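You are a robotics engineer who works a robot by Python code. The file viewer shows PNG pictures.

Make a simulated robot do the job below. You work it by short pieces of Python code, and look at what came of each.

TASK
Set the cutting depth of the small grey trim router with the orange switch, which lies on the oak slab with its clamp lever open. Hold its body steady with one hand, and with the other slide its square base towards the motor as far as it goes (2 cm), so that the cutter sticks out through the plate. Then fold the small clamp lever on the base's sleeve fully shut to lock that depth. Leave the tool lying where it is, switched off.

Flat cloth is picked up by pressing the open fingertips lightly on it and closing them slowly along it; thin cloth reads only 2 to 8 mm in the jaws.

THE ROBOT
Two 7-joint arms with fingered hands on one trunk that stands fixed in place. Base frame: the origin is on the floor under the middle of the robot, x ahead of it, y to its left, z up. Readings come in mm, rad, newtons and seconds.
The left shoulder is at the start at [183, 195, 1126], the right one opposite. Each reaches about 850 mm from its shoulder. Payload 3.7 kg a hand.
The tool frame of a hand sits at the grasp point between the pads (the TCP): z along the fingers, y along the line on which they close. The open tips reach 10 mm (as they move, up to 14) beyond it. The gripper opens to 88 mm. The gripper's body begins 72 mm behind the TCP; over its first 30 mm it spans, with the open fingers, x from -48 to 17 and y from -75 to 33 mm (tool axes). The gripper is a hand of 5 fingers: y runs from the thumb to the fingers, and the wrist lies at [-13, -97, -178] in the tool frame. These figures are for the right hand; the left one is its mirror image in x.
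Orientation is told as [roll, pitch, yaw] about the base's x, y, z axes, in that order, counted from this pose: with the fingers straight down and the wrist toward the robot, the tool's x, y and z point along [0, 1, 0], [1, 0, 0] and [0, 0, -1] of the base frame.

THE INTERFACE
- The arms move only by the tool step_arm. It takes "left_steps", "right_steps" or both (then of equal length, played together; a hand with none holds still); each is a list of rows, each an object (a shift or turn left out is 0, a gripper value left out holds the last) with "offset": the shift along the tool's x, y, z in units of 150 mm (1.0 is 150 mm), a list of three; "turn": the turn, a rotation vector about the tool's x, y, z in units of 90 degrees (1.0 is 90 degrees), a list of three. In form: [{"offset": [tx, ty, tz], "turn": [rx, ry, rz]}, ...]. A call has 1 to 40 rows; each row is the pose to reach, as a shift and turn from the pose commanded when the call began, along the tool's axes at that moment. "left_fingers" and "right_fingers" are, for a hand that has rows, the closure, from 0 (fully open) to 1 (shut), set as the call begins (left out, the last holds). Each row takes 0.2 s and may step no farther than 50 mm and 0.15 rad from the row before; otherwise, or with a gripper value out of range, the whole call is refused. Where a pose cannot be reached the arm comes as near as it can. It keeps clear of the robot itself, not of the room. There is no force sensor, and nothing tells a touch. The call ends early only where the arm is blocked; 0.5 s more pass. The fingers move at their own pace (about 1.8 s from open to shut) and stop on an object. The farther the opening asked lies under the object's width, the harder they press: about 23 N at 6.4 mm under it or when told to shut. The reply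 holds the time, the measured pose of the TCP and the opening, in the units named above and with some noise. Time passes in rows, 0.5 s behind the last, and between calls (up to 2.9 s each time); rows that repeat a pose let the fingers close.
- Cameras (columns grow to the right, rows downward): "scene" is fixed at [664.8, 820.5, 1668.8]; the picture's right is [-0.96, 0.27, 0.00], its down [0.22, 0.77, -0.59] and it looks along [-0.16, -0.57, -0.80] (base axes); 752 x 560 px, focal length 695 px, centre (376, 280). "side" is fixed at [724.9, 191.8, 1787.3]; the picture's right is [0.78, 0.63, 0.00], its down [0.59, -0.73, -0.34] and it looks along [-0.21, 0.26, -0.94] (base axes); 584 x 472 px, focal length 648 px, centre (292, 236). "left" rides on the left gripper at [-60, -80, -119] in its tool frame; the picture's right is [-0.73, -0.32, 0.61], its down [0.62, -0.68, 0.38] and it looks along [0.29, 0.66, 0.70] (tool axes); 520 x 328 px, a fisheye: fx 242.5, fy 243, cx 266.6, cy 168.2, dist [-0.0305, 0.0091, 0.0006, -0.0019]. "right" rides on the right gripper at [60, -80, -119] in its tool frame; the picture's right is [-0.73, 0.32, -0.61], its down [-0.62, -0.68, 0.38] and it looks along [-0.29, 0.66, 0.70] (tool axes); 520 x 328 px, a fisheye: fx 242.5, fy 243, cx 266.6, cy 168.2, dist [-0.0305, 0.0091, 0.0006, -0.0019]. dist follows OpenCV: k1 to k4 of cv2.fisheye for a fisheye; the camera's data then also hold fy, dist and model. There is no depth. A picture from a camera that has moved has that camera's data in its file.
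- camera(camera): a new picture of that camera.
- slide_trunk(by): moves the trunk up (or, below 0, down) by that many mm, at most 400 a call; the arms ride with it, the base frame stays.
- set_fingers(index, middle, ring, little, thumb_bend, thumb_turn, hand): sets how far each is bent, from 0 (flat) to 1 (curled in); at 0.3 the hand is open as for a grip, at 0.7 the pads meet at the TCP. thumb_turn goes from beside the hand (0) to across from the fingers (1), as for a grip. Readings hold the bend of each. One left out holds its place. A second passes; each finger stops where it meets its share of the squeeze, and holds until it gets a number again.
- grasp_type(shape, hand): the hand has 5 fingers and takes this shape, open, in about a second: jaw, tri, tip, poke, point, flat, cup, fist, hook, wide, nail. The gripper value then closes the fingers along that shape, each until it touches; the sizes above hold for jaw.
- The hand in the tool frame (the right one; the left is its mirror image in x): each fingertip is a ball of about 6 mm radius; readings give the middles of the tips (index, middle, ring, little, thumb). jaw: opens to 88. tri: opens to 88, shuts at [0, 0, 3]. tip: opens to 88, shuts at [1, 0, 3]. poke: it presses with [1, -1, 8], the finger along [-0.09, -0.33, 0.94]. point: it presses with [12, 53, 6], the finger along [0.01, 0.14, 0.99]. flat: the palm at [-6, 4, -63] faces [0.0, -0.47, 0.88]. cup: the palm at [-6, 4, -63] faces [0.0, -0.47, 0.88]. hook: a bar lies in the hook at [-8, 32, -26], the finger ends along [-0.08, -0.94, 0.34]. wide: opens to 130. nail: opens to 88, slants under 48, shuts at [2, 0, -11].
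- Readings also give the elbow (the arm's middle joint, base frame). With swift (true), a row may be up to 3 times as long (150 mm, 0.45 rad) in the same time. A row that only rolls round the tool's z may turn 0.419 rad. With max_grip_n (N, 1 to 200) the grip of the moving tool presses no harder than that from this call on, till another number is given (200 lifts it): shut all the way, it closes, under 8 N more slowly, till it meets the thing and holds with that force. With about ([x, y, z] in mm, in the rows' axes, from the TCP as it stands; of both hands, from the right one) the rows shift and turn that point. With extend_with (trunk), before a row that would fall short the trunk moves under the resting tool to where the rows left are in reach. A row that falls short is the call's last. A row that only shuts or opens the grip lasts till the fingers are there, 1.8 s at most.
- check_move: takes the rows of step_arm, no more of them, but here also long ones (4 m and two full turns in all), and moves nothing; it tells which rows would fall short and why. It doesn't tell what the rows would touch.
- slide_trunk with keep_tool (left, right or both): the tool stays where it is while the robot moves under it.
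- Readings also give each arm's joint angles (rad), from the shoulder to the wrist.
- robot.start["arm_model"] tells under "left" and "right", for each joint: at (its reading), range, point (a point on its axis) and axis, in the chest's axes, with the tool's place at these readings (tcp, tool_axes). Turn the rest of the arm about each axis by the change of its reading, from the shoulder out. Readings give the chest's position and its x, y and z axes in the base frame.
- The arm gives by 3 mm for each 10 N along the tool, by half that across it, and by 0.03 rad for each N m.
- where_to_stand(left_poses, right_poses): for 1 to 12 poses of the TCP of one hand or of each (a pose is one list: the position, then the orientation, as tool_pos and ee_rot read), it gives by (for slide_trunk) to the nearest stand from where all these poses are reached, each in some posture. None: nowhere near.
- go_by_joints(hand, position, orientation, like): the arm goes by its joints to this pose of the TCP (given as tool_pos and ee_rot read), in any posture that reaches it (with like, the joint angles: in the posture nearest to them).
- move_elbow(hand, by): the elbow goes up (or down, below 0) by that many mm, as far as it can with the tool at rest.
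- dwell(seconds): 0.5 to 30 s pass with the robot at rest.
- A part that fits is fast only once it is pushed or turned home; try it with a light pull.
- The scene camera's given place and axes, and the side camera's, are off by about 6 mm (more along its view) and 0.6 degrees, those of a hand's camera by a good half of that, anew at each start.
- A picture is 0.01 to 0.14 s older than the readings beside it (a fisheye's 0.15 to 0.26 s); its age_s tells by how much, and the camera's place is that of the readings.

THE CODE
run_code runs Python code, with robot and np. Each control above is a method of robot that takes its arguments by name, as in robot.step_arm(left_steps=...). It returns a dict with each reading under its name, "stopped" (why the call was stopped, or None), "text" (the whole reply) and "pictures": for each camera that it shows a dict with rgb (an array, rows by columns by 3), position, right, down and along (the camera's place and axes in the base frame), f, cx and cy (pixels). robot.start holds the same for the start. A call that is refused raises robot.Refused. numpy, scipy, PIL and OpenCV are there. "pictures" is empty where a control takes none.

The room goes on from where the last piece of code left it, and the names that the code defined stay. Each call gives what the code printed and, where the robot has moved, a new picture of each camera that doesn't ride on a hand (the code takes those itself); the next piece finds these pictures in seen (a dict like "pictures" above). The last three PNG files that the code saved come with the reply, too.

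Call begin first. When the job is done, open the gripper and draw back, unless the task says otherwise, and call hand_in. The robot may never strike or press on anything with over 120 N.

Request:
begin()

```text
The code runs in /workdir/runs/start0.
time_s: 0.0
left_tool_pos: [375.9, 464.8, 1169.4]
left_ee_rot: [0.0, -0.001, 0.001]
left_width: 87.8
left_shape: jaw
left_bend: [0.3, 0.3, 0.3, 0.3, 0.3, 0.97]
left_fingertips: [[-5.7, 49.2, 1.6], [8.5, 50.0, 3.0], [23.2, 49.9, 0.4], [36.3, 48.7, -15.5], [-0.3, -50.3, 1.2]]
left_joint angles: [-0.131, 1.285, 1.712, 2.101, 1.731, -2.011, 0.272]
left_elbow: [141.4, 523.8, 1073.3]
right_tool_pos: [615.5, 61.6, 1120.2]
right_ee_rot: [0.001, 0.001, 0.001]
right_width: 87.4
right_shape: jaw
right_bend: [0.3, 0.3, 0.3, 0.3, 0.3, 0.97]
right_fingertips: [[5.9, 49.5, 2.3], [-8.9, 49.6, 3.6], [-23.0, 50.3, 0.3], [-35.7, 48.0, -16.2], [-0.6, -50.7, 0.8]]
right_joint angles: [2.14, 0.194, -1.154, 1.778, -2.065, 1.934, -1.763]
right_elbow: [511.4, -232.9, 1172.1]
trunk travel left (down, up): [-150.0, 265.0]
chest position: [165.8, 0.0, 1136.0]
chest axes: [[0.8935, 0.0002, -0.4492], [-0.0002, 1.0, 0.0], [0.4492, 0.0001, 0.8935]]
at 0 s; pictures: scene, side
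```

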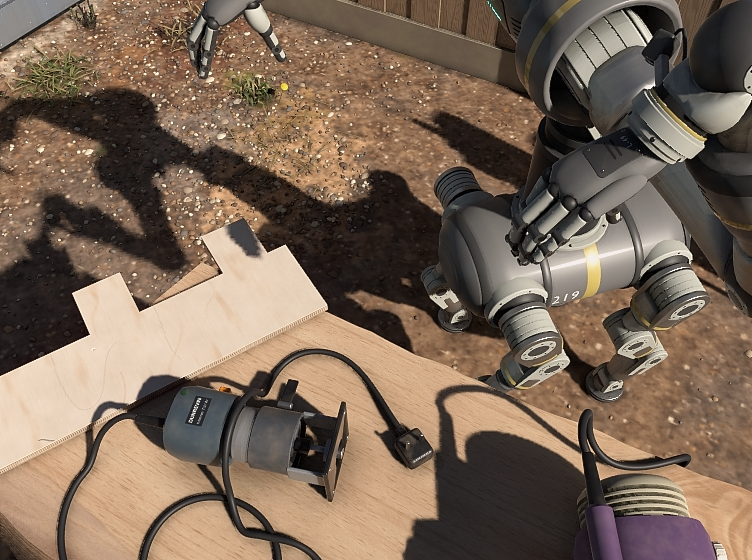

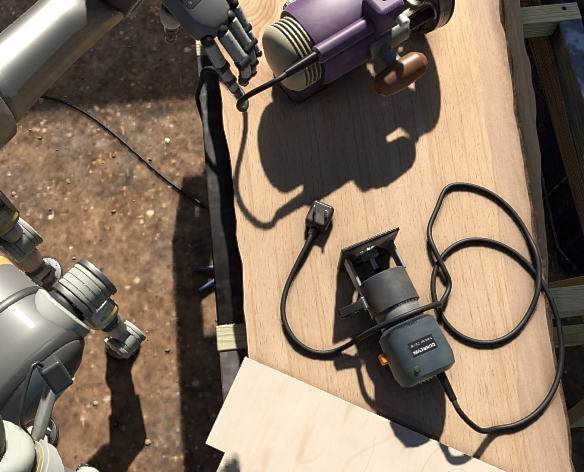

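```python
from PIL import Image
import json
print(robot.start.keys())
P=robot.start['pictures']
for k,v in P.items():
    print(k,{a:b for a,b in v.items() if a!='rgb'})
def crop(pic,box,s,name):
    im=Image.fromarray(np.asarray(pic['rgb']).astype(np.uint8)).crop(box)
    im=im.resize((im.width*s,im.height*s),Image.LANCZOS); im.save(name)
crop(P['scene'],(130,330,450,550),4,'a.png')
crop(P['side'],(270,190,490,440),4,'b.png')
print(robot.start['arm_model'])
```

```text
dict_keys(['stopped', 'text', 'time_s', 'left_tool_pos', 'left_ee_rot', 'left_width', 'left_shape', 'left_bend', 'left_fingertips', 'left_joint angles', 'left_elbow', 'right_tool_pos', 'right_ee_rot', 'right_width', 'right_shape', 'right_bend', 'right_fingertips', 'right_joint angles', 'right_elbow', 'trunk travel left (down, up)', 'chest position', 'chest axes', 'pictures', 'arm_model'])
scene {'position': array([ 664.8,  820.5, 1668.8]), 'right': array([-0.962 ,  0.2732,  0.    ]), 'down': array([ 0.2198,  0.774 , -0.5938]), 'along': array([-0.1622, -0.5712, -0.8046]), 'f': 694.7, 'cx': 376.0, 'cy': 280.0, 'age_s': 0.031}
right {'position': array([ 536.7,  122.8, 1238.2]), 'right': array([ 0.3239, -0.7258,  0.6069]), 'down': array([-0.6811, -0.6241, -0.3829]), 'along': array([ 0.6567, -0.2892, -0.6964]), 'f': 242.5, 'cx': 266.6, 'cy': 168.2, 'fy': 243.0, 'dist': array([-0.0305,  0.0091,  0.0006, -0.0019]), 'model': 'fisheye', 'age_s': 0.243}
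left {'position': array([ 296.2,  404.6, 1288.7]), 'right': array([-0.3238, -0.7252, -0.6075]), 'down': array([-0.6808,  0.6246, -0.3827]), 'along': array([ 0.657 ,  0.2897, -0.6959]), 'f': 242.5, 'cx': 266.6, 'cy': 168.2, 'fy': 243.0, 'dist': array([-0.0305,  0.0091,  0.0006, -0.0019]), 'model': 'fisheye', 'age_s': 0.196}
side {'position': array([ 724.9,  191.8, 1787.3]), 'right': array([0.7801, 0.6257, 0.    ]), 'down': array([ 0.5892, -0.7346, -0.3366]), 'along': array([-0.2106,  0.2626, -0.9417]), 'f': 648.4, 'cx': 292.0, 'cy': 236.0, 'age_s': 0.033}
{'left': {'at': [-0.13055, 1.28456, 1.71182, 2.10155, 1.73084, -2.0101, 0.27297], 'range': [[-1.15192, 2.96706], [-0.40143, 2.56563], [-2.56563, 2.56563], [0.03491, 2.51327], [-2.86234, 2.86234], [-2.00713, 2.00713], [-3.00197, 3.00197]], 'point': [[20.0, 125.0, 0.0], [20.0, 195.0, 0.0], [16.3, 290.8, -27.9], [7.3, 522.6, -64.3], [6.6, 527.7, 38.3], [7.6, 476.6, 240.9], [56.9, 476.6, 216.5]], 'axis': [[0.0, -1.0, 0.0], [0.9915, 0.0, -0.1302], [0.0367, -0.9593, 0.2799], [0.9992, 0.0397, 0.0049], [-0.005, 0.2446, -0.9696], [-0.12, -0.9628, -0.2423], [-0.8964, 0.0002, 0.4432]], 'slides': [False, False, False, False, False, False, False], 'tcp': [174.1, 464.0, 125.5], 'tool_axes': [[0.0005, 1.0, 0.0006], [0.8935, -0.0007, 0.4491], [0.4491, 0.0003, -0.8935]]}, 'right': {'at': [2.13995, 0.19321, -1.15436, 1.77867, -2.06403, 1.93365, -1.76261], 'range': [[-1.15192, 2.96706], [-0.40143, 2.56563], [-2.56563, 2.56563], [0.03491, 2.51327], [-2.86234, 2.86234], [-2.00713, 2.00713], [-3.00197, 3.00197]], 'point': [[20.0, -125.0, 0.0], [20.0, -195.0, 0.0], [102.5, -214.2, 52.8], [293.0, -232.0, 189.1], [293.3, -141.8, 238.5], [243.4, 49.9, 304.7], [292.7, 49.9, 280.3]], 'axis': [[0.0, -1.0, 0.0], [0.5389, 0.0, -0.8424], [0.8267, -0.192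, 0.5289], [-0.5583, -0.397, 0.7285], [-0.2392, 0.9178, 0.317], [-0.4355, 0.1904, -0.8798], [0.8962, 0.0, -0.4436]], 'slides': [False, False, False, False, False, False, False], 'tcp': [409.8, 62.5, 189.2], 'tool_axes': [[-0.0001, 1.0, -0.0002], [0.8936, 0.0002, 0.4488], [0.4488, -0.0001, -0.8936]]}}
at 0 s; pictures: a.png, b.png
```

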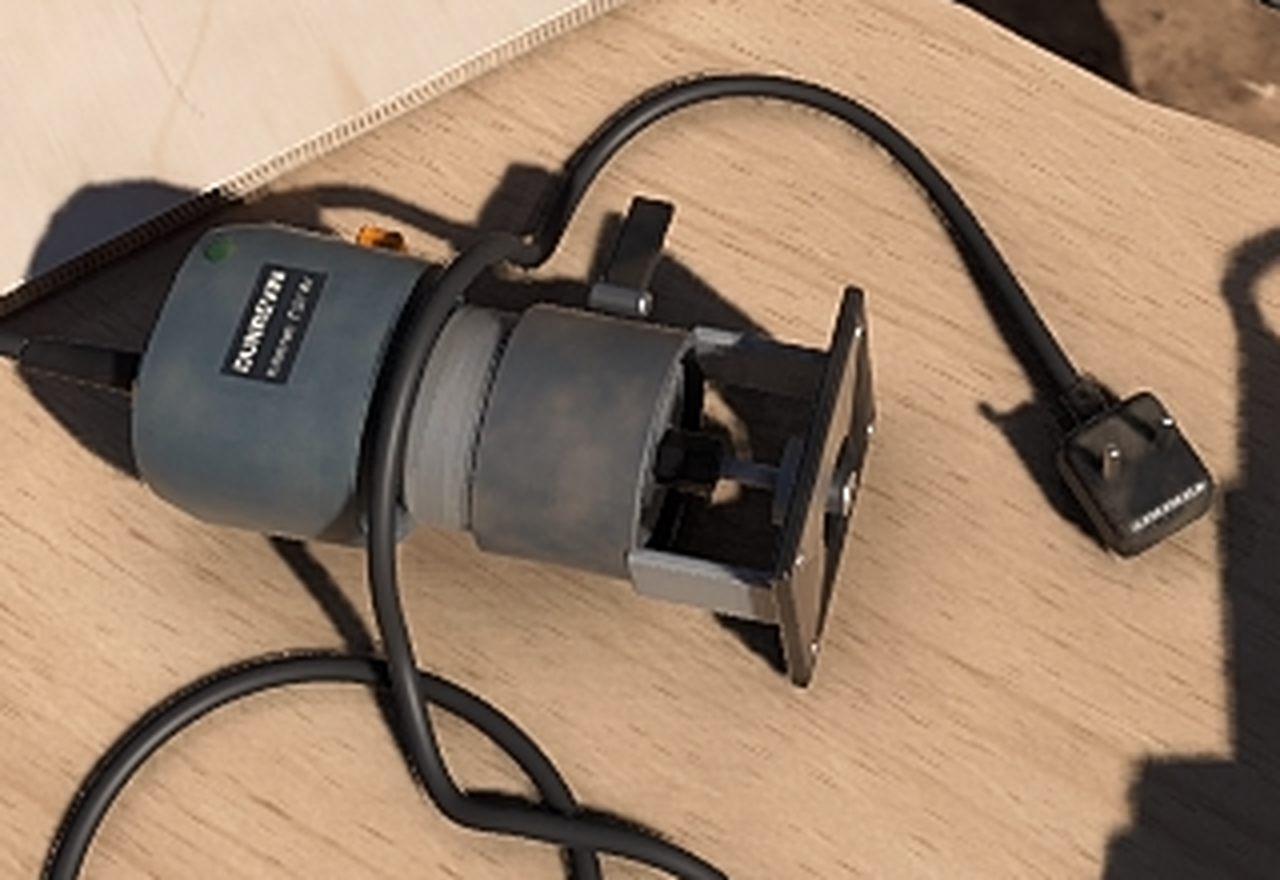

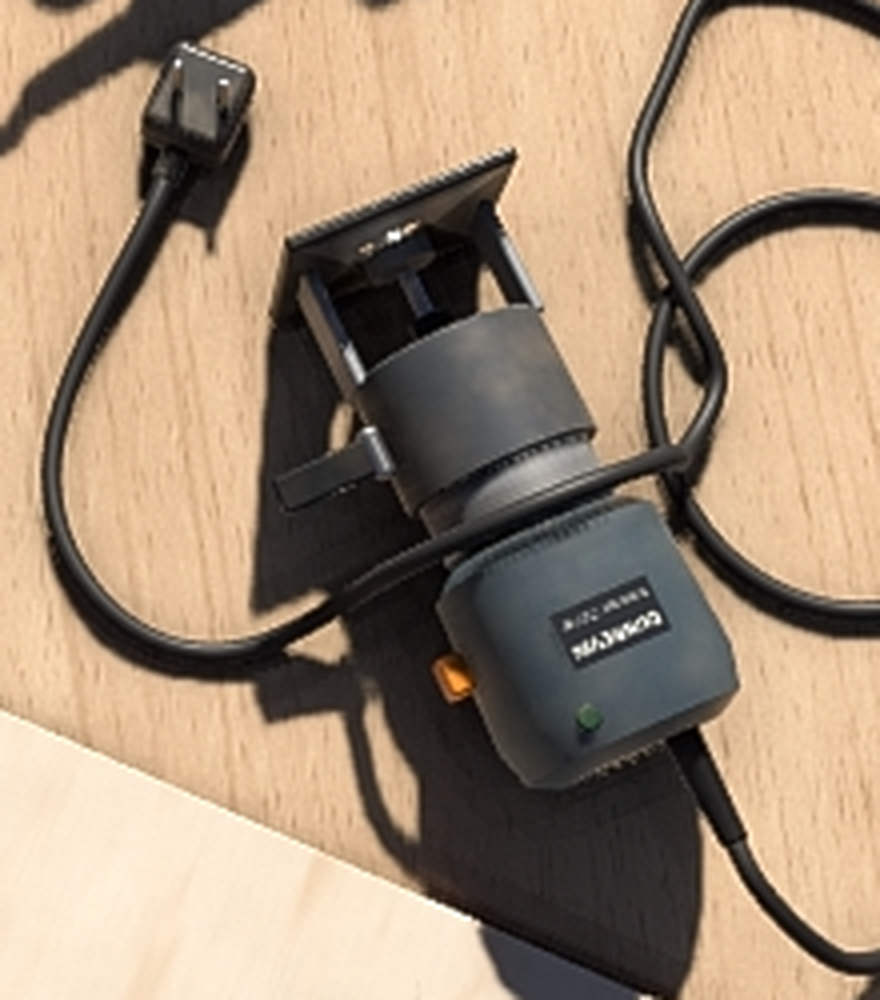

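```python
import cv2
def ray(pic,u,v):
    if pic.get('model')=='fisheye':
        K=np.array([[pic['f'],0,pic['cx']],[0,pic['fy'],pic['cy']],[0,0,1]])
        p=cv2.fisheye.undistortPoints(np.array([[[u,v]]],float),K,np.array(pic['dist'],float))[0,0]
        x,y=p
    else:
        x=(u-pic['cx'])/pic['f'];y=(v-pic['cy'])/pic['f']
    d=np.array(pic['right'])*x+np.array(pic['down'])*y+np.array(pic['along'])
    return np.array(pic['position'],float),d/np.linalg.norm(d)
def tri(*rays):
    A=np.zeros((3,3));b=np.zeros(3)
    for o,d in rays:
        M=np.eye(3)-np.outer(d,d);A+=M;b+=M@o
    p=np.linalg.solve(A,b)
    return p,[round(float(np.linalg.norm(np.cross(p-o,d))),1) for o,d in rays]
def proj(pic,p):
    q=np.array(p,float)-pic['position'];c=np.array([q@pic['right'],q@pic['down'],q@pic['along']])
    if pic.get('model')=='fisheye':
        r=np.hypot(c[0],c[1]);th=np.arctan2(r,c[2]);k=pic['dist']
        td=th*(1+k[0]*th**2+k[1]*th**4+k[2]*th**6+k[3]*th**8)
        return np.array([pic['cx']+pic['f']*td*c[0]/max(r,1e-9),pic['cy']+pic['fy']*td*c[1]/max(r,1e-9)])
    return np.array([pic['cx']+pic['f']*c[0]/c[2],pic['cy']+pic['f']*c[1]/c[2]])
def atz(r,z):
    o,d=r;return o+d*(z-o[2])/d[2]
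np.set_printoptions(precision=1,suppress=True)
F={'led':((216,248),(588,717)),'switch':((382,238),(452,680)),'levertip':((655,201),(283,495)),'hinge':((620,297),(377,450)),
'plateTopNear':((852,288),(290,241)),'plateTopFar':((778,585),(514,152)),'plateTopFar2':((800,685),(514,152)),'labelA':((263,264),(572,668)),'labelB':((221,376),(668,632)),'labelC':((287,384),(648,576)),'labelD':((328,273),(550,613)),
'pin1':((1113,455),(178,63)),'pin2':((1167,422),(178,63)),'pin3':((1113,455),(223,83)),'cordexit':((135,370),(682,735)),'cordrel':((20,348),(738,842))}
for k,(a,b) in F.items():
    print(k,*tri(ray(P['scene'],130+a[0]/4-.5,330+a[1]/4-.5),ray(P['side'],270+b[0]/4-.5,190+b[1]/4-.5)))
print('ply corner',tri(ray(P['scene'],327,307),ray(P['side'],246,357)))
Image.fromarray(P['left']['rgb']).resize((1040,656)).save('a.png')
Image.fromarray(P['right']['rgb']).resize((1040,656)).save('b.png')
```

```text
led [777.8 389.8 927.4] [2.0, 2.0]
switch [734.8 379.1 890.6] [0.5, 0.5]
levertip [650.5 392.9 896.5] [0.3, 0.3]
hinge [667.2 425.1 901.9] [0.7, 0.7]
plateTopNear [601.6 457.3 934.2] [0.7, 0.7]
plateTopFar [642.4 535.5 927.4] [0.8, 0.8]
plateTopFar2 [640.4 550.7 889.5] [2.5, 2.5]
labelA [764.7 399.4 928.4] [2.3, 2.3]
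labelB [782.1 430.  924.7] [1.5, 1.5]
labelC [764.8 439.9 928.9] [0.2, 0.2]
labelD [747.4 409.  930.8] [1.2, 1.2]
pin1 [526.5 504.2 880.2] [9.2, 9.2]
pin2 [518.1 502.3 885.4] [0.2, 0.2]
pin3 [536.2 507.1 883.6] [0.1, 0.1]
cordexit [808.2 410.2 904.1] [3.0, 3.0]
cordrel [841.8 393.  902.8] [2.1, 2.1]
ply corner (array([579.9, 267.4, 851.9]), [0.2, 0.2])
at 0 s; pictures: a.png, b.png
```

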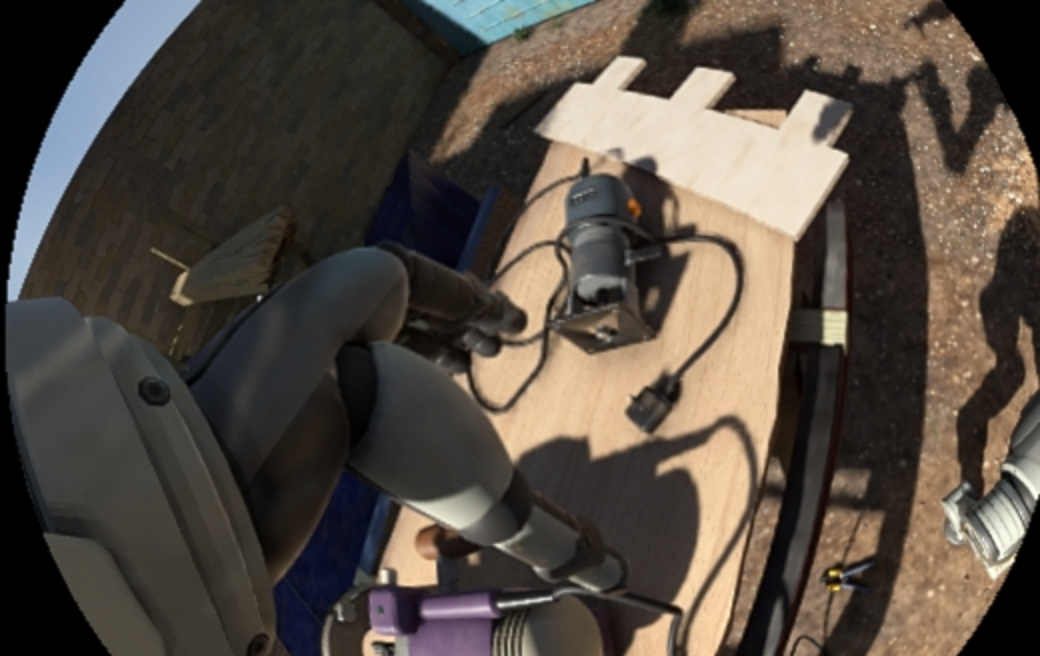

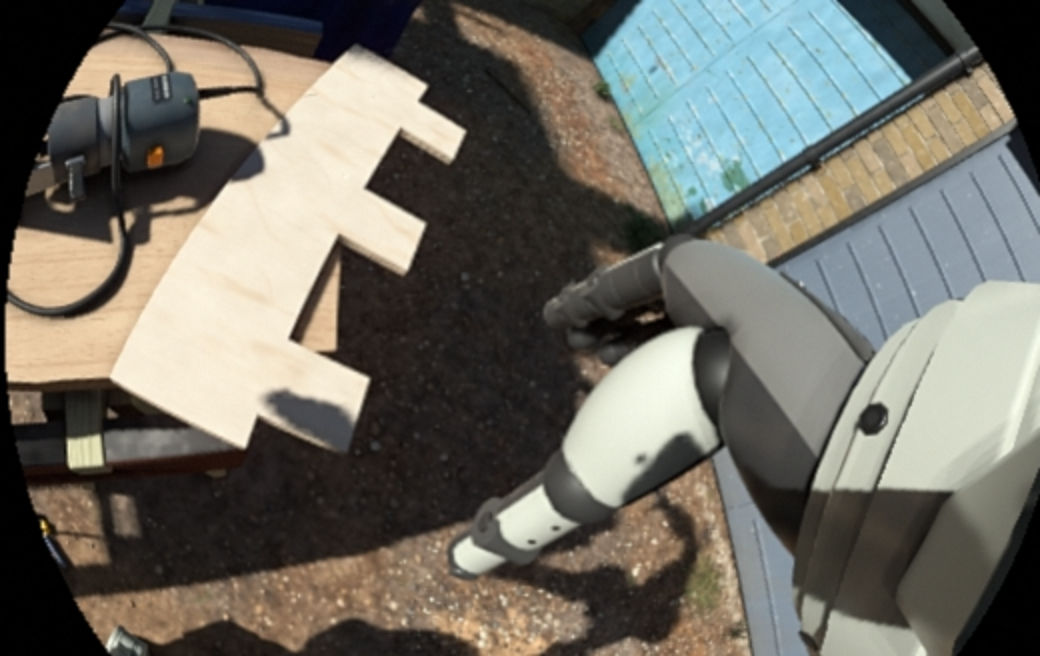

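```python
from scipy.spatial.transform import Rotation as Rot
np.set_printoptions(precision=3,suppress=True)
R0=np.array([[0,1,0],[1,0,0],[0,0,-1.]]).T
def Rof(e): return Rot.from_euler('xyz',e).as_matrix()@R0
def eof(R): return Rot.from_matrix(R@R0.T).as_euler('xyz')
c0=np.array([622,496.4,0]);ya=np.radians(-27.6)
A=np.array([np.cos(ya),np.sin(ya),0]);N=np.array([np.sin(ya),-np.cos(ya),0]);Z=np.array([0,0,1.])
def W(s,n,z): return c0+s*A+n*N+z*Z
def L(p): q=np.array(p)-c0; return np.array([q@A,q@N,q[2]])
for pitch in [0,-10,-20,-30,-45]:
  for yaw in [62.4,45]:
    pose=list(W(178,0,895))+[0,np.radians(pitch),np.radians(yaw)]
    try:
        r=robot.where_to_stand(right_poses=[[float(x) for x in pose]])
        print(pitch,yaw,r['text'])
    except Exception as e: print(e)
```

```text
0 62.4 by: None
0 45 by: None
-10 62.4 by: None
-10 45 by: None
-20 62.4 by: None
-20 45 by: None
-30 62.4 by: None
-30 45 by: None
-45 62.4 by: None
-45 45 by: None
at 0 s; pictures: scene, side
```

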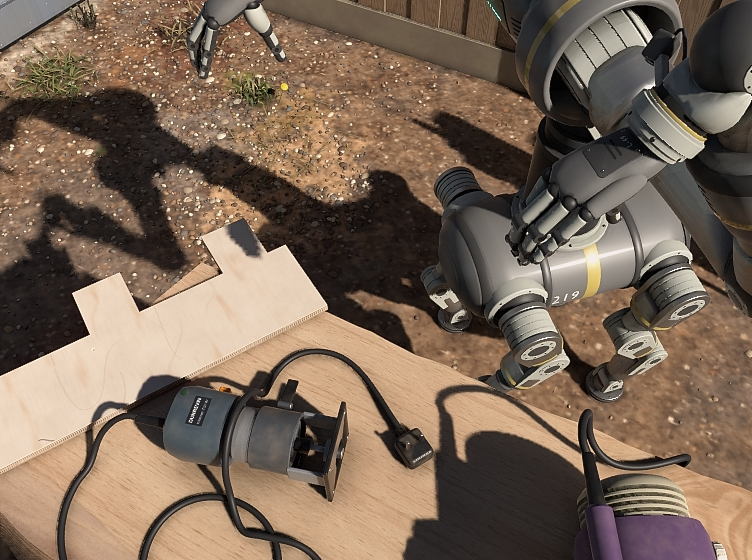

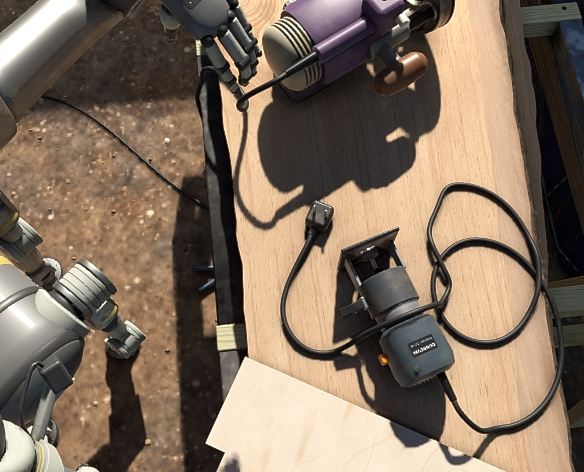

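```python
import time
def wts(hand,p,e):
    pose=[float(x) for x in list(p)+list(e)]
    r=robot.where_to_stand(**{hand+'_poses':[pose]})
    return r.get('by')
t=time.time()
for name,p in [('motor',W(165,0,900)),('motor_near',W(150,20,920)),('plate',W(0,0,915)),('plateN',W(0,40,900)),('sleeve',W(70,0,900))]:
  for hand in ['right','left']:
    out=[]
    for pitch in [0,-30,-50,-70]:
      for yaw in [62.4,40,-27.6]:
        out.append((pitch,yaw,wts(hand,p,[0,np.radians(pitch),np.radians(yaw)])))
    print(name,hand,[o for o in out if o[2] is not None],round(time.time()-t))
```

```text
motor right [] 1
motor left [(0, 62.4, -100.0), (0, 40, -100.0), (0, -27.6, -100.0), (-30, 62.4, 0.0), (-30, 40, 0.0), (-30, -27.6, -100.0), (-50, 62.4, -100.0), (-50, 40, 0.0), (-50, -27.6, -100.0), (-70, 62.4, -100.0), (-70, 40, 0.0), (-70, -27.6, -100.0)] 3
motor_near right [(-50, 62.4, -100.0), (-70, 62.4, -100.0)] 5
motor_near left [(0, 62.4, -100.0), (0, 40, 0.0), (0, -27.6, -100.0), (-30, 62.4, 0.0), (-30, 40, 0.0), (-30, -27.6, -100.0), (-50, 62.4, 0.0), (-50, 40, 0.0), (-50, -27.6, -100.0), (-70, 62.4, 0.0), (-70, 40, 0.0), (-70, -27.6, -100.0)] 6
plate right [] 8
plate left [(0, 62.4, 0.0), (0, 40, 0.0), (0, -27.6, 0.0), (-30, 62.4, 0.0), (-30, 40, 0.0), (-30, -27.6, 0.0), (-50, 62.4, 0.0), (-50, 40, 0.0), (-50, -27.6, 0.0), (-70, 62.4, 0.0), (-70, 40, 0.0), (-70, -27.6, -100.0)] 9
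plateN right [] 11
plateN left [(0, 62.4, 0.0), (0, 40, 0.0), (0, -27.6, 0.0), (-30, 62.4, 0.0), (-30, 40, 0.0), (-30, -27.6, 0.0), (-50, 62.4, 0.0), (-50, 40, 0.0), (-50, -27.6, 0.0), (-70, 62.4, 0.0), (-70, 40, 0.0), (-70, -27.6, 0.0)] 12
sleeve right [] 14
sleeve left [(0, 62.4, 0.0), (0, 40, 0.0), (0, -27.6, -100.0), (-30, 62.4, 0.0), (-30, 40, 0.0), (-30, -27.6, 0.0), (-50, 62.4, 0.0), (-50, 40, 0.0), (-50, -27.6, -100.0), (-70, 62.4, 0.0), (-70, 40, 0.0), (-70, -27.6, -100.0)] 15
at 0 s; pictures: scene, side
```

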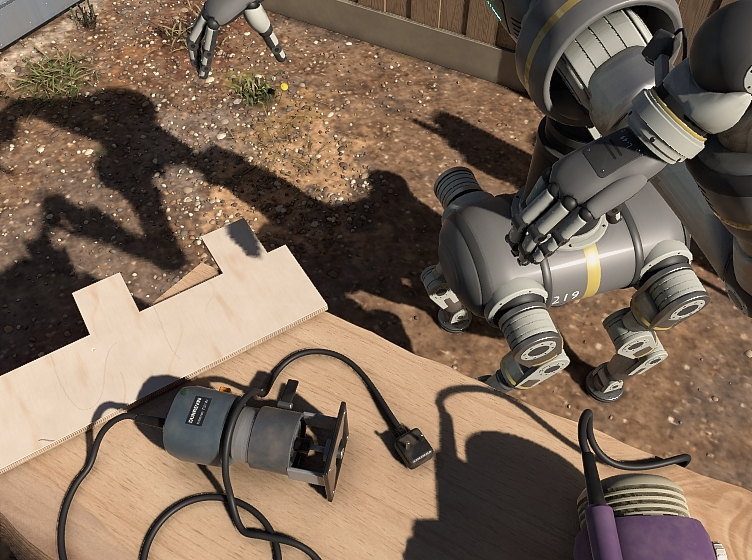

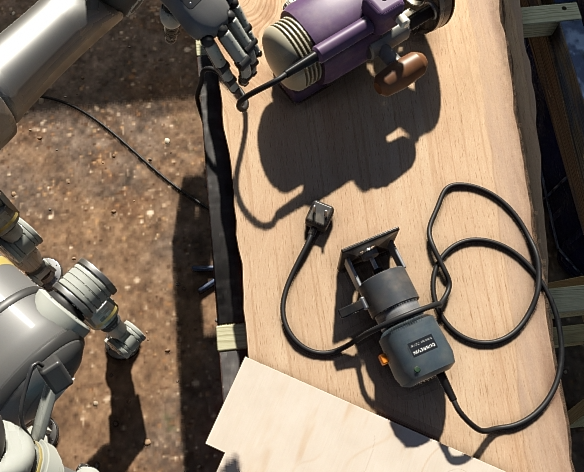

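```python
for k,(a,b) in {'purplecordtop':((586,412),(243,104)),'purplecordrel':((598,500),(315,56)),'purple cap':((640,490),(278,45))}.items():
    print(k,*tri(ray(P['scene'],*a),ray(P['side'],*b)))
r=robot.slide_trunk(by=-75,keep_tool='both');print(r['text'])
r=robot.slide_trunk(by=-75,keep_tool='both');print(r['text'])
```

```text
purplecordtop [340.702 548.258 935.912] [4.0, 4.0]
purplecordrel [392.439 655.909 983.104] [3.7, 3.7]
purple cap [329.681 651.236 955.436] [0.6, 0.6]
time_s: 2.0
left_tool_pos: [375.4, 465.0, 1169.9]
left_ee_rot: [0.0, -0.003, 0.001]
left_width: 87.8
left_shape: jaw
left_bend: [0.3, 0.3, 0.3, 0.3, 0.3, 0.97]
left_fingertips: [[-5.7, 49.2, 1.6], [8.5, 50.0, 3.0], [23.2, 49.9, 0.4], [36.3, 48.7, -15.5], [-0.3, -50.3, 1.2]]
left_joint angles: [-0.665, 1.285, 2.489, 1.986, 1.916, -2.012, 0.258]
left_elbow: [149.6, 518.5, 1070.9]
left hand out of reach, approached as far as the arm can: row 1
right_tool_pos: [615.5, 62.5, 1122.1]
right_ee_rot: [0.001, -0.001, 0.001]
right_width: 87.4
right_shape: jaw
right_bend: [0.3, 0.3, 0.3, 0.3, 0.3, 0.97]
right_fingertips: [[5.9, 49.5, 2.3], [-8.9, 49.6, 3.6], [-23.0, 50.3, 0.3], [-35.7, 48.0, -16.2], [-0.6, -50.7, 0.8]]
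right_joint angles: [2.477, 0.178, -1.112, 1.799, -1.89, 2.011, -1.681]
right_elbow: [546.6, -227.3, 1165.2]
trunk travel left (down, up): [-96.0, 319.0]
chest position: [209.9, -0.2, 1080.4]
chest axes: [[0.7974, 0.0, -0.6034], [0.0, 1.0, 0.0], [0.6034, 0.0, 0.7974]]
time_s: 2.9
left_tool_pos: [375.4, 463.5, 1168.6]
left_ee_rot: [0.0, -0.003, 0.001]
left_width: 87.8
left_shape: jaw
left_bend: [0.3, 0.3, 0.3, 0.3, 0.3, 0.97]
left_fingertips: [[-5.7, 49.2, 1.6], [8.5, 50.0, 3.0], [23.2, 49.9, 0.4], [36.3, 48.7, -15.5], [-0.3, -50.3, 1.2]]
left_joint angles: [-0.707, 1.274, 2.553, 1.974, 1.934, -2.012, 0.253]
left_elbow: [147.9, 518.5, 1068.2]
left hand out of reach, approached as far as the arm can: row 1
right_tool_pos: [615.5, 62.3, 1121.9]
right_ee_rot: [0.001, -0.001, 0.001]
right_width: 87.4
right_shape: jaw
right_bend: [0.3, 0.3, 0.3, 0.3, 0.3, 0.97]
right_fingertips: [[5.9, 49.5, 2.3], [-8.9, 49.6, 3.6], [-23.0, 50.3, 0.3], [-35.7, 48.0, -16.2], [-0.6, -50.7, 0.8]]
right_joint angles: [2.519, 0.178, -1.112, 1.798, -1.866, 2.011, -1.672]
right_elbow: [546.3, -227.9, 1164.5]
trunk travel left (down, up): [-90.0, 326.0]
chest position: [215.1, -0.6, 1073.9]
chest axes: [[0.7854, 0.0, -0.619], [0.0, 1.0, 0.0], [0.619, 0.0, 0.7854]]
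at 3 s; pictures: scene, side
```

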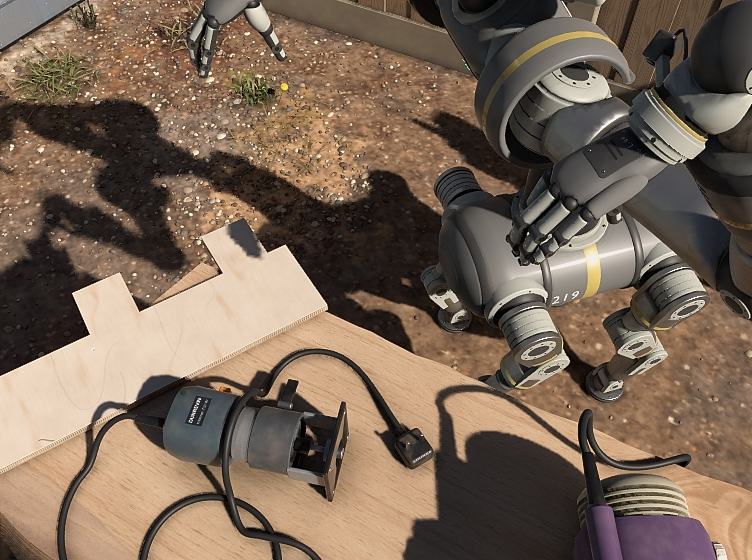

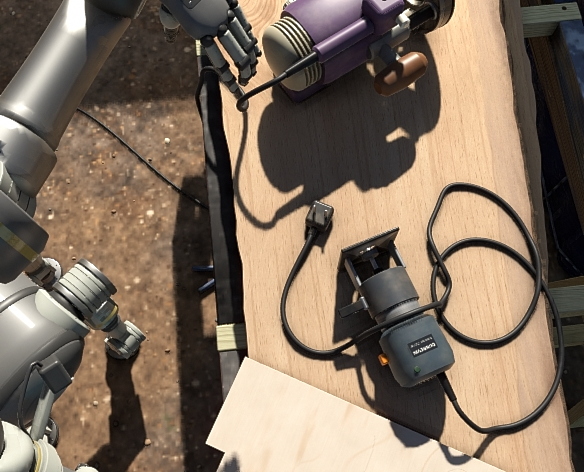

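```python
from scipy.optimize import least_squares
AM=robot.start['arm_model']
S={'r':r}
def upd(r):
    if 'left_tool_pos' in r: S['r']=r
    return r
def chest(r=None):
    r=r or S['r']; return np.array(r['chest position'],float),np.array(r['chest axes'],float).T
def fk(hand,q,ch=None,full=False):
    m=AM[hand];R=np.eye(3);t=np.zeros(3);pts=[]
    for i in range(7):
        ax=np.array(m['axis'][i]);ax=ax/np.linalg.norm(ax);p=np.array(m['point'][i])
        pts.append(R@p+t)
        Ri=Rot.from_rotvec(ax*(q[i]-m['at'][i])).as_matrix()
        t=R@(p-Ri@p)+t;R=R@Ri
    cp,cR=ch or chest()
    pos=cp+cR@(R@np.array(m['tcp'])+t);RR=cR@R@np.array(m['tool_axes']).T
    if full: return pos,RR,[cp+cR@p for p in pts]
    return pos,RR
for h in ['left','right']:
    p,R,pts=fk(h,r[h+'_joint angles'],full=True);print(p,eof(R),r[h+'_tool_pos'],np.array(pts))
def ik(hand,p,R,q0=None,ch=None,w=1e-3):
    m=AM[hand];lo,hi=np.array(m['range']).T
    q0=np.clip(np.array(q0 if q0 is not None else S['r'][hand+'_joint angles']),lo+.02,hi-.02)
    def f(q):
        pp,RR=fk(hand,q,ch)
        return np.r_[pp-p,300*Rot.from_matrix(RR@R.T).as_rotvec(),w*(q-q0)]
    s=least_squares(f,q0,bounds=(lo+.01,hi-.01),max_nfev=80)
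    return s.x,np.linalg.norm(s.fun[:6])
def pose(h): r=S['r'];return np.array(r[h+'_tool_pos'],float),Rof(r[h+'_ee_rot'])
CMD={h:pose(h) for h in ['left','right']}
def rows_to(h,wps,step=25,astep=0.11,n=None):
    p0,Rr=CMD[h];rows=[];pp,RP=p0,Rr
    for p,R in wps:
        p=np.array(p,float);R=RP if R is None else R
        rv=Rot.from_matrix(RP.T@R).as_rotvec()
        k=n or max(1,int(np.ceil(max(np.linalg.norm(p-pp)/step,np.linalg.norm(rv)/astep))))
        for i in range(1,k+1):
            pi=pp+(p-pp)*i/k;Ri=RP@Rot.from_rotvec(rv*i/k).as_matrix()
            rows.append({'offset':[float(x) for x in Rr.T@(pi-p0)/150],'turn':[float(x) for x in Rot.from_matrix(Rr.T@Ri).as_rotvec()/(np.pi/2)]})
        pp,RP=p,R
    return rows,(pp,RP)
def brief(r,h):
    extra=[l for l in r['text'].split('\n') if not any(l.startswith(k) for k in ['time_s','left_','right_','trunk travel','chest'])]
    print(h,'pos',r[h+'_tool_pos'],'L',L(r[h+'_tool_pos']).round(1),'rot',np.degrees(r[h+'_ee_rot']).round(1),'w',r[h+'_width'],'q',r[h+'_joint angles'],'elbow',r[h+'_elbow'],'stopped',r['stopped'],extra)
def move(h,wps,step=25,astep=0.11,n=None,fingers=None,**kw):
    rows,end=rows_to(h,wps,step,astep,n)
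    a={h+'_steps':rows}
    if fingers is not None:a[h+'_fingers']=fingers
    r=upd(robot.step_arm(**a,**kw));brief(r,h)
    p,R=pose(h)
    if r['stopped'] or 'out of reach' in r['text']: CMD[h]=(p,R);print('RESYNC')
    else: CMD[h]=end
    print(' err',(p-end[0]).round(1),np.degrees(Rot.from_matrix(R@end[1].T).as_rotvec()).round(1))
    return r
def check(h,wps,**k):
    rows,_=rows_to(h,wps,**k);print(robot.check_move(**{h+'_steps':rows})['text'])
def E(r,p,y): return Rof(np.radians([r,p,y]))
def cam(name,fn=None,s=2,box=None):
    pic=robot.camera(camera=name)['pictures'][name]
    if fn:
        h,w=pic['rgb'].shape[:2];crop(pic,box or (0,0,w,h),s,fn)
    return pic
check('left',[((540,430,1080),E(0,0,0))])
```

```text
[ 375.194  463.683 1168.164] [-0.001  0.    -0.   ] [375.4, 463.5, 1168.6] [[ 230.808  124.4   1061.52 ]
 [ 230.808  194.4   1061.52 ]
 [ 202.206  289.897 1055.869]
 [ 146.181  517.482 1070.132]
 [ 185.92   523.651 1164.664]
 [ 278.282  476.454 1346.051]
 [ 311.365  476.413 1302.103]]
[ 614.881   61.91  1121.452] [ 0.001 -0.001 -0.   ] [615.5, 62.3, 1121.9] [[ 230.808 -125.6   1061.52 ]
 [ 230.808 -195.6   1061.52 ]
 [ 325.189 -213.308 1088.752]
 [ 546.413 -228.079 1166.385]
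 [ 556.16  -138.802 1216.498]
 [ 517.792   49.102 1299.211]
 [ 550.952   49.151 1255.321]]
every row is in reach
left fingertips at the last pose, as now bent (base frame): [[590.0, 425.0, 1077.0], [591.0, 439.0, 1076.0], [591.0, 453.0, 1079.0], [589.0, 466.0, 1095.0], [491.0, 430.0, 1079.0]]
at 3 s; pictures: scene, side
```

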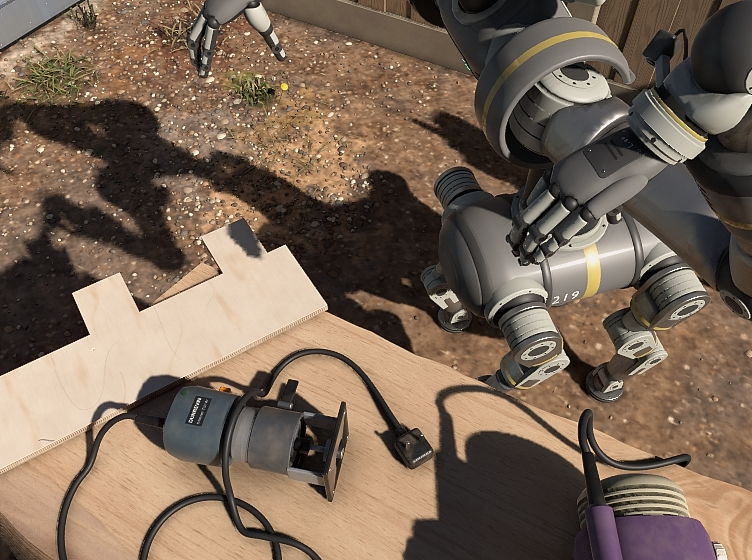

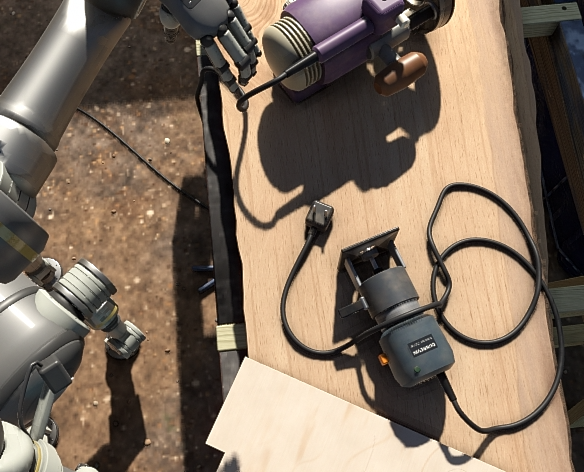

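```python
r=move('left',[((560,500,1080),E(0,-10,0))])
r=upd(robot.slide_trunk(by=-90,keep_tool='both'));print(r['text'])
CMD={h:pose(h) for h in ['left','right']}
pl1=cam('left','a.png')
```

```text
left pos [559.7, 500.3, 1079.4] L [ -57.    25.4 1079.4] rot [ 0.3 -9.7 -0.2] w 87.8 q [-0.733, 1.335, 2.007, 1.925, 1.637, -1.337, 0.138] elbow [178.1, 524.8, 1067.4] stopped None ["left joints allow a turn about the tool's z of: [1.571, -1.222]"]
 err [-0.3  0.3 -0.6] [ 0.3  0.3 -0.2]
time_s: 6.8
left_tool_pos: [560.5, 499.3, 1079.2]
left_ee_rot: [0.002, -0.18, -0.004]
left_width: 87.8
left_shape: jaw
left_bend: [0.3, 0.3, 0.3, 0.3, 0.3, 0.97]
left_fingertips: [[-5.7, 49.2, 1.6], [8.5, 50.0, 3.0], [23.2, 49.9, 0.4], [36.3, 48.7, -15.5], [-0.3, -50.3, 1.2]]
left_joint angles: [-0.606, 1.363, 2.262, 1.871, 1.7, -1.536, 0.136]
left_elbow: [221.1, 524.5, 1015.6]
left hand out of reach, approached as far as the arm can: row 1
right_tool_pos: [615.1, 63.3, 1120.5]
right_ee_rot: [0.001, 0.001, 0.001]
right_width: 87.4
right_shape: jaw
right_bend: [0.3, 0.3, 0.3, 0.3, 0.3, 0.97]
right_fingertips: [[5.9, 49.5, 2.3], [-8.9, 49.6, 3.6], [-23.0, 50.3, 0.3], [-35.7, 48.0, -16.2], [-0.6, -50.7, 0.8]]
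right_joint angles: [2.889, 0.175, -1.121, 1.74, -1.677, 2.011, -1.641]
right_elbow: [558.0, -225.4, 1168.5]
trunk travel left (down, up): [-33.0, 382.0]
chest position: [254.1, -0.4, 1018.9]
chest axes: [[0.6667, 0.0, -0.7453], [0.0, 1.0, 0.0], [0.7453, 0.0, 0.6667]]
at 7 s; pictures: scene, side, a.png
```

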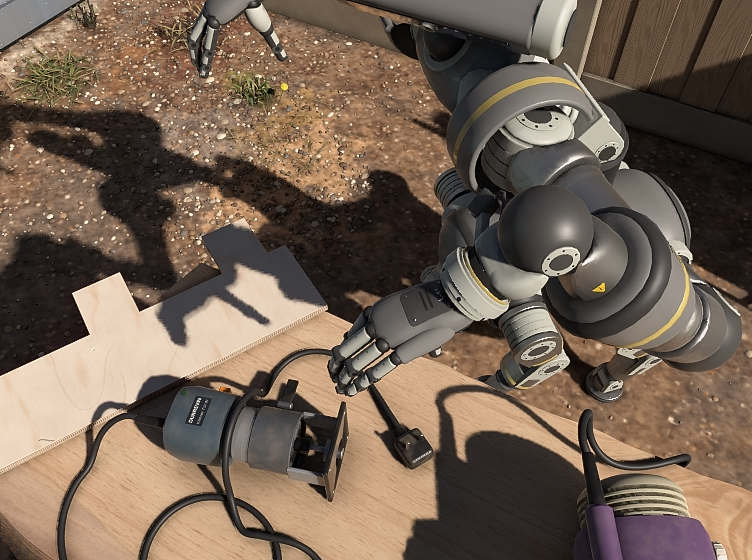

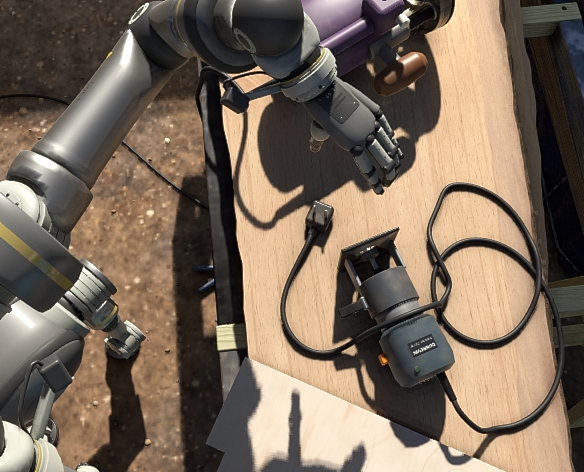

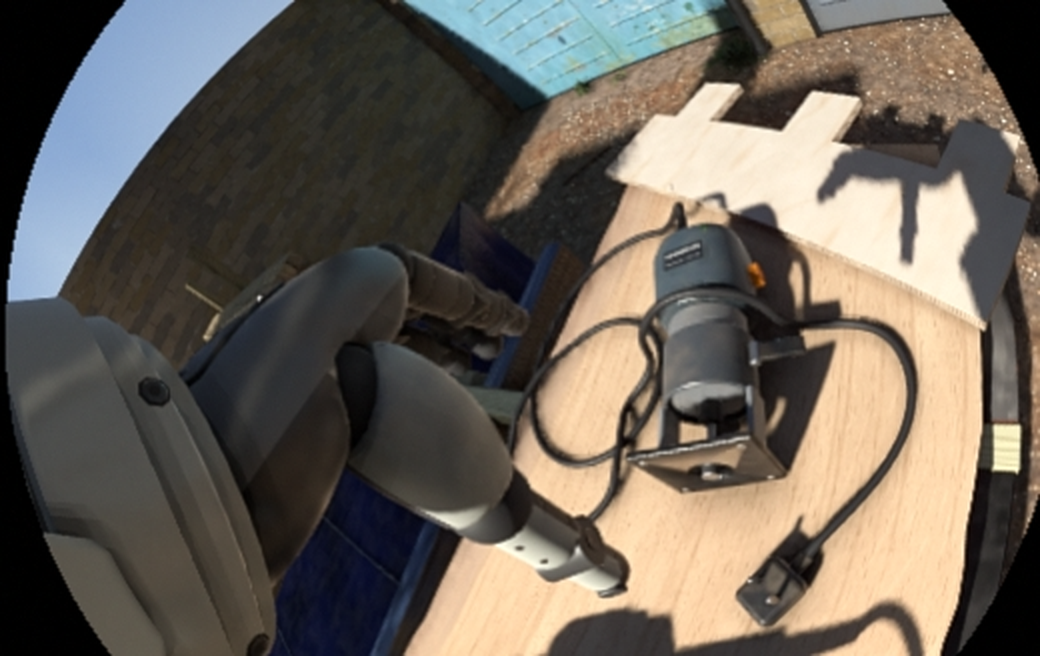

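```python
check('left',[(W(40,40,1010),E(0,-30,-20))])
r=move('left',[(W(40,40,1010),E(0,-30,-20))])
pl2=cam('left','a.png',3)
def chest_at(x,z,pitch):
    return np.array([x,0,z]),Rot.from_euler('y',np.radians(pitch)).as_matrix()
CHLOW=chest_at(273,987,53.7)
rng=np.random.default_rng(0)
q=np.array([2.3,0.0,-1.2,0.8,-1.6,0.5,-1.0])
for yaw in [62.4,50,40]:
  for pitch in [-10,-20,-30,-40,-50,-60]:
    best=None
    for q0 in [q,S['r']['right_joint angles']]:
        s=ik('right',W(178,0,900),E(0,pitch,yaw),q0,CHLOW)
        if best is None or s[1]<best[1]:best=s
    print(yaw,pitch,round(best[1],1),best[0].round(2))
```

```text
every row is in reach
left fingertips at the last pose, as now bent (base frame): [[678.0, 423.0, 1032.0], [684.0, 436.0, 1032.0], [688.0, 450.0, 1034.0], [683.0, 465.0, 1047.0], [598.0, 457.0, 984.0]]
left pos [638.0, 443.6, 1009.7] L [  38.6   39.4 1009.7] rot [ -0.3 -30.  -19.8] w 87.8 q [-0.543, 1.269, 1.792, 1.986, 1.963, -0.819, -0.274] elbow [195.7, 522.2, 997.2] stopped None ["left joints allow a turn about the tool's z of: [2.793, -1.92]"]
 err [-0.9  1.2 -0.3] [-0.3  0.1  0.1]
62.4 -10 56.1 [ 2.68 -0.39 -1.57  0.84 -1.58  0.73 -2.92]
62.4 -20 33.2 [ 2.64 -0.39 -1.57  0.85 -1.69  0.59 -2.86]
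62.4 -30 13.5 [ 2.58 -0.39 -1.57  0.86 -1.86  0.44 -2.75]
62.4 -40 0.0 [ 2.52 -0.38 -1.57  0.88 -2.21  0.29 -2.48]
62.4 -50 0.0 [ 2.34 -0.35 -1.43  0.96 -2.82  0.23 -2.13]
62.4 -60 2.3 [ 2.05 -0.39 -1.09  0.98 -2.85  0.14 -2.61]
50 -10 58.2 [ 2.69 -0.39 -1.57  0.91 -1.83  0.8  -2.55]
50 -20 36.8 [ 2.64 -0.39 -1.57  0.94 -2.04  0.7  -2.41]
50 -30 18.8 [ 2.59 -0.39 -1.57  0.97 -2.32  0.61 -2.21]
50 -40 5.1 [ 2.51 -0.39 -1.57  0.99 -2.7   0.55 -1.95]
50 -50 29.2 [ 2.42 -0.39 -1.46  0.97 -2.85  0.48 -1.99]
50 -60 50.3 [ 1.93 -0.39 -0.93  1.09 -2.85  0.29 -2.83]
40 -10 64.4 [ 2.69 -0.39 -1.57  0.96 -1.98  0.89 -2.3 ]
40 -20 45.6 [ 2.65 -0.39 -1.57  1.   -2.22  0.82 -2.15]
40 -30 30.2 [ 2.59 -0.39 -1.57  1.04 -2.5   0.79 -1.97]
40 -40 19.0 [ 2.51 -0.39 -1.57  1.08 -2.83  0.77 -1.79]
40 -50 35.0 [ 2.72 -0.39 -1.83  1.13 -2.85  0.74 -1.39]
40 -60 75.8 [ 2.85 -0.39 -1.94  1.21 -2.85  0.8  -1.19]
at 8 s; pictures: scene, side, a.png
```

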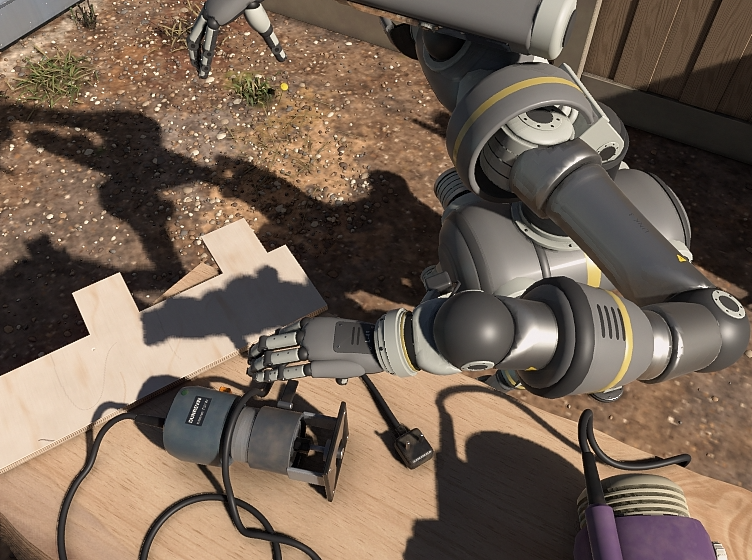

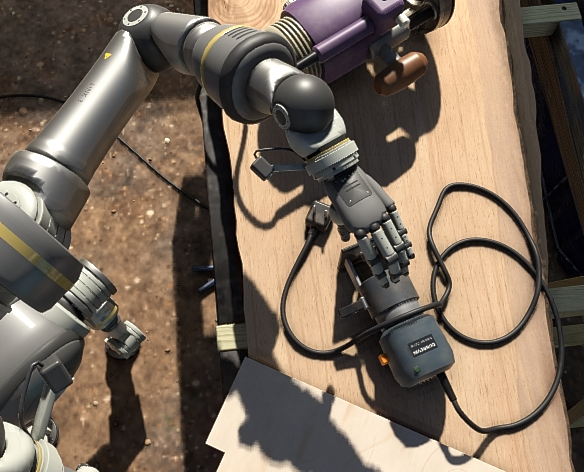

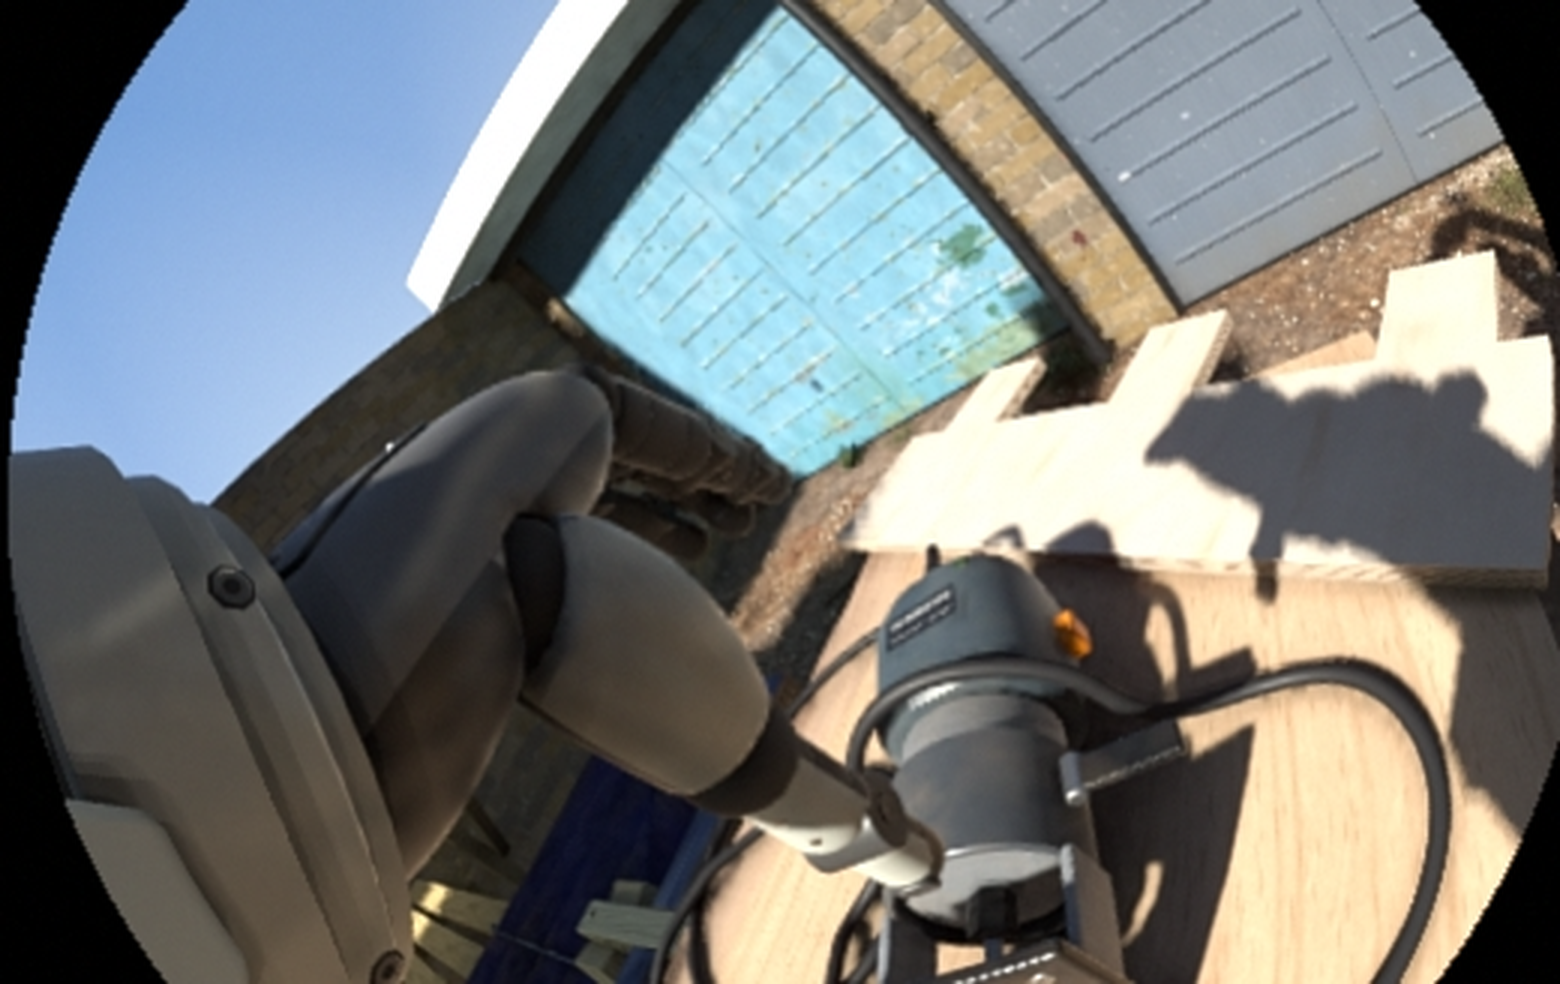

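```python
r=move('left',[((560,520,1070),E(0,-20,-10))])
check('right',[(W(150,190,1040),E(0,-35,55))])
r=move('right',[(W(150,190,1040),E(0,-35,55))])
pr1=cam('right','a.png',3)
```

```text
left pos [560.8, 519.3, 1070.6] L [ -64.8    8.1 1070.6] rot [ -0.4 -19.7  -9.9] w 87.8 q [-0.569, 1.243, 2.145, 1.812, 1.909, -1.306, -0.173] elbow [184.8, 518.9, 1003.6] stopped None ["left joints allow a turn about the tool's z of: [1.222, -1.396]"]
 err [ 0.8 -0.7  0.6] [-0.3  0.4  0. ]
every row is in reach
right fingertips at the last pose, as now bent (base frame): [[687.0, 294.0, 1066.0], [700.0, 287.0, 1066.0], [710.0, 278.0, 1068.0], [715.0, 262.0, 1080.0], [645.0, 224.0, 1010.0]]
right pos [667.3, 257.6, 1040.5] L [ 150.8  190.6 1040.5] rot [  0.1 -35.1  55.1] w 87.8 q [2.555, 0.094, -1.323, 1.799, -2.353, 0.937, -2.117] elbow [596.2, -198.5, 1059.9] stopped None ["right joints allow a turn about the tool's z of: [1.745, -0.524]"]
 err [ 0.4 -0.9  0.5] [ 0.1 -0.   0.1]
at 13 s; pictures: scene, side, a.png
```

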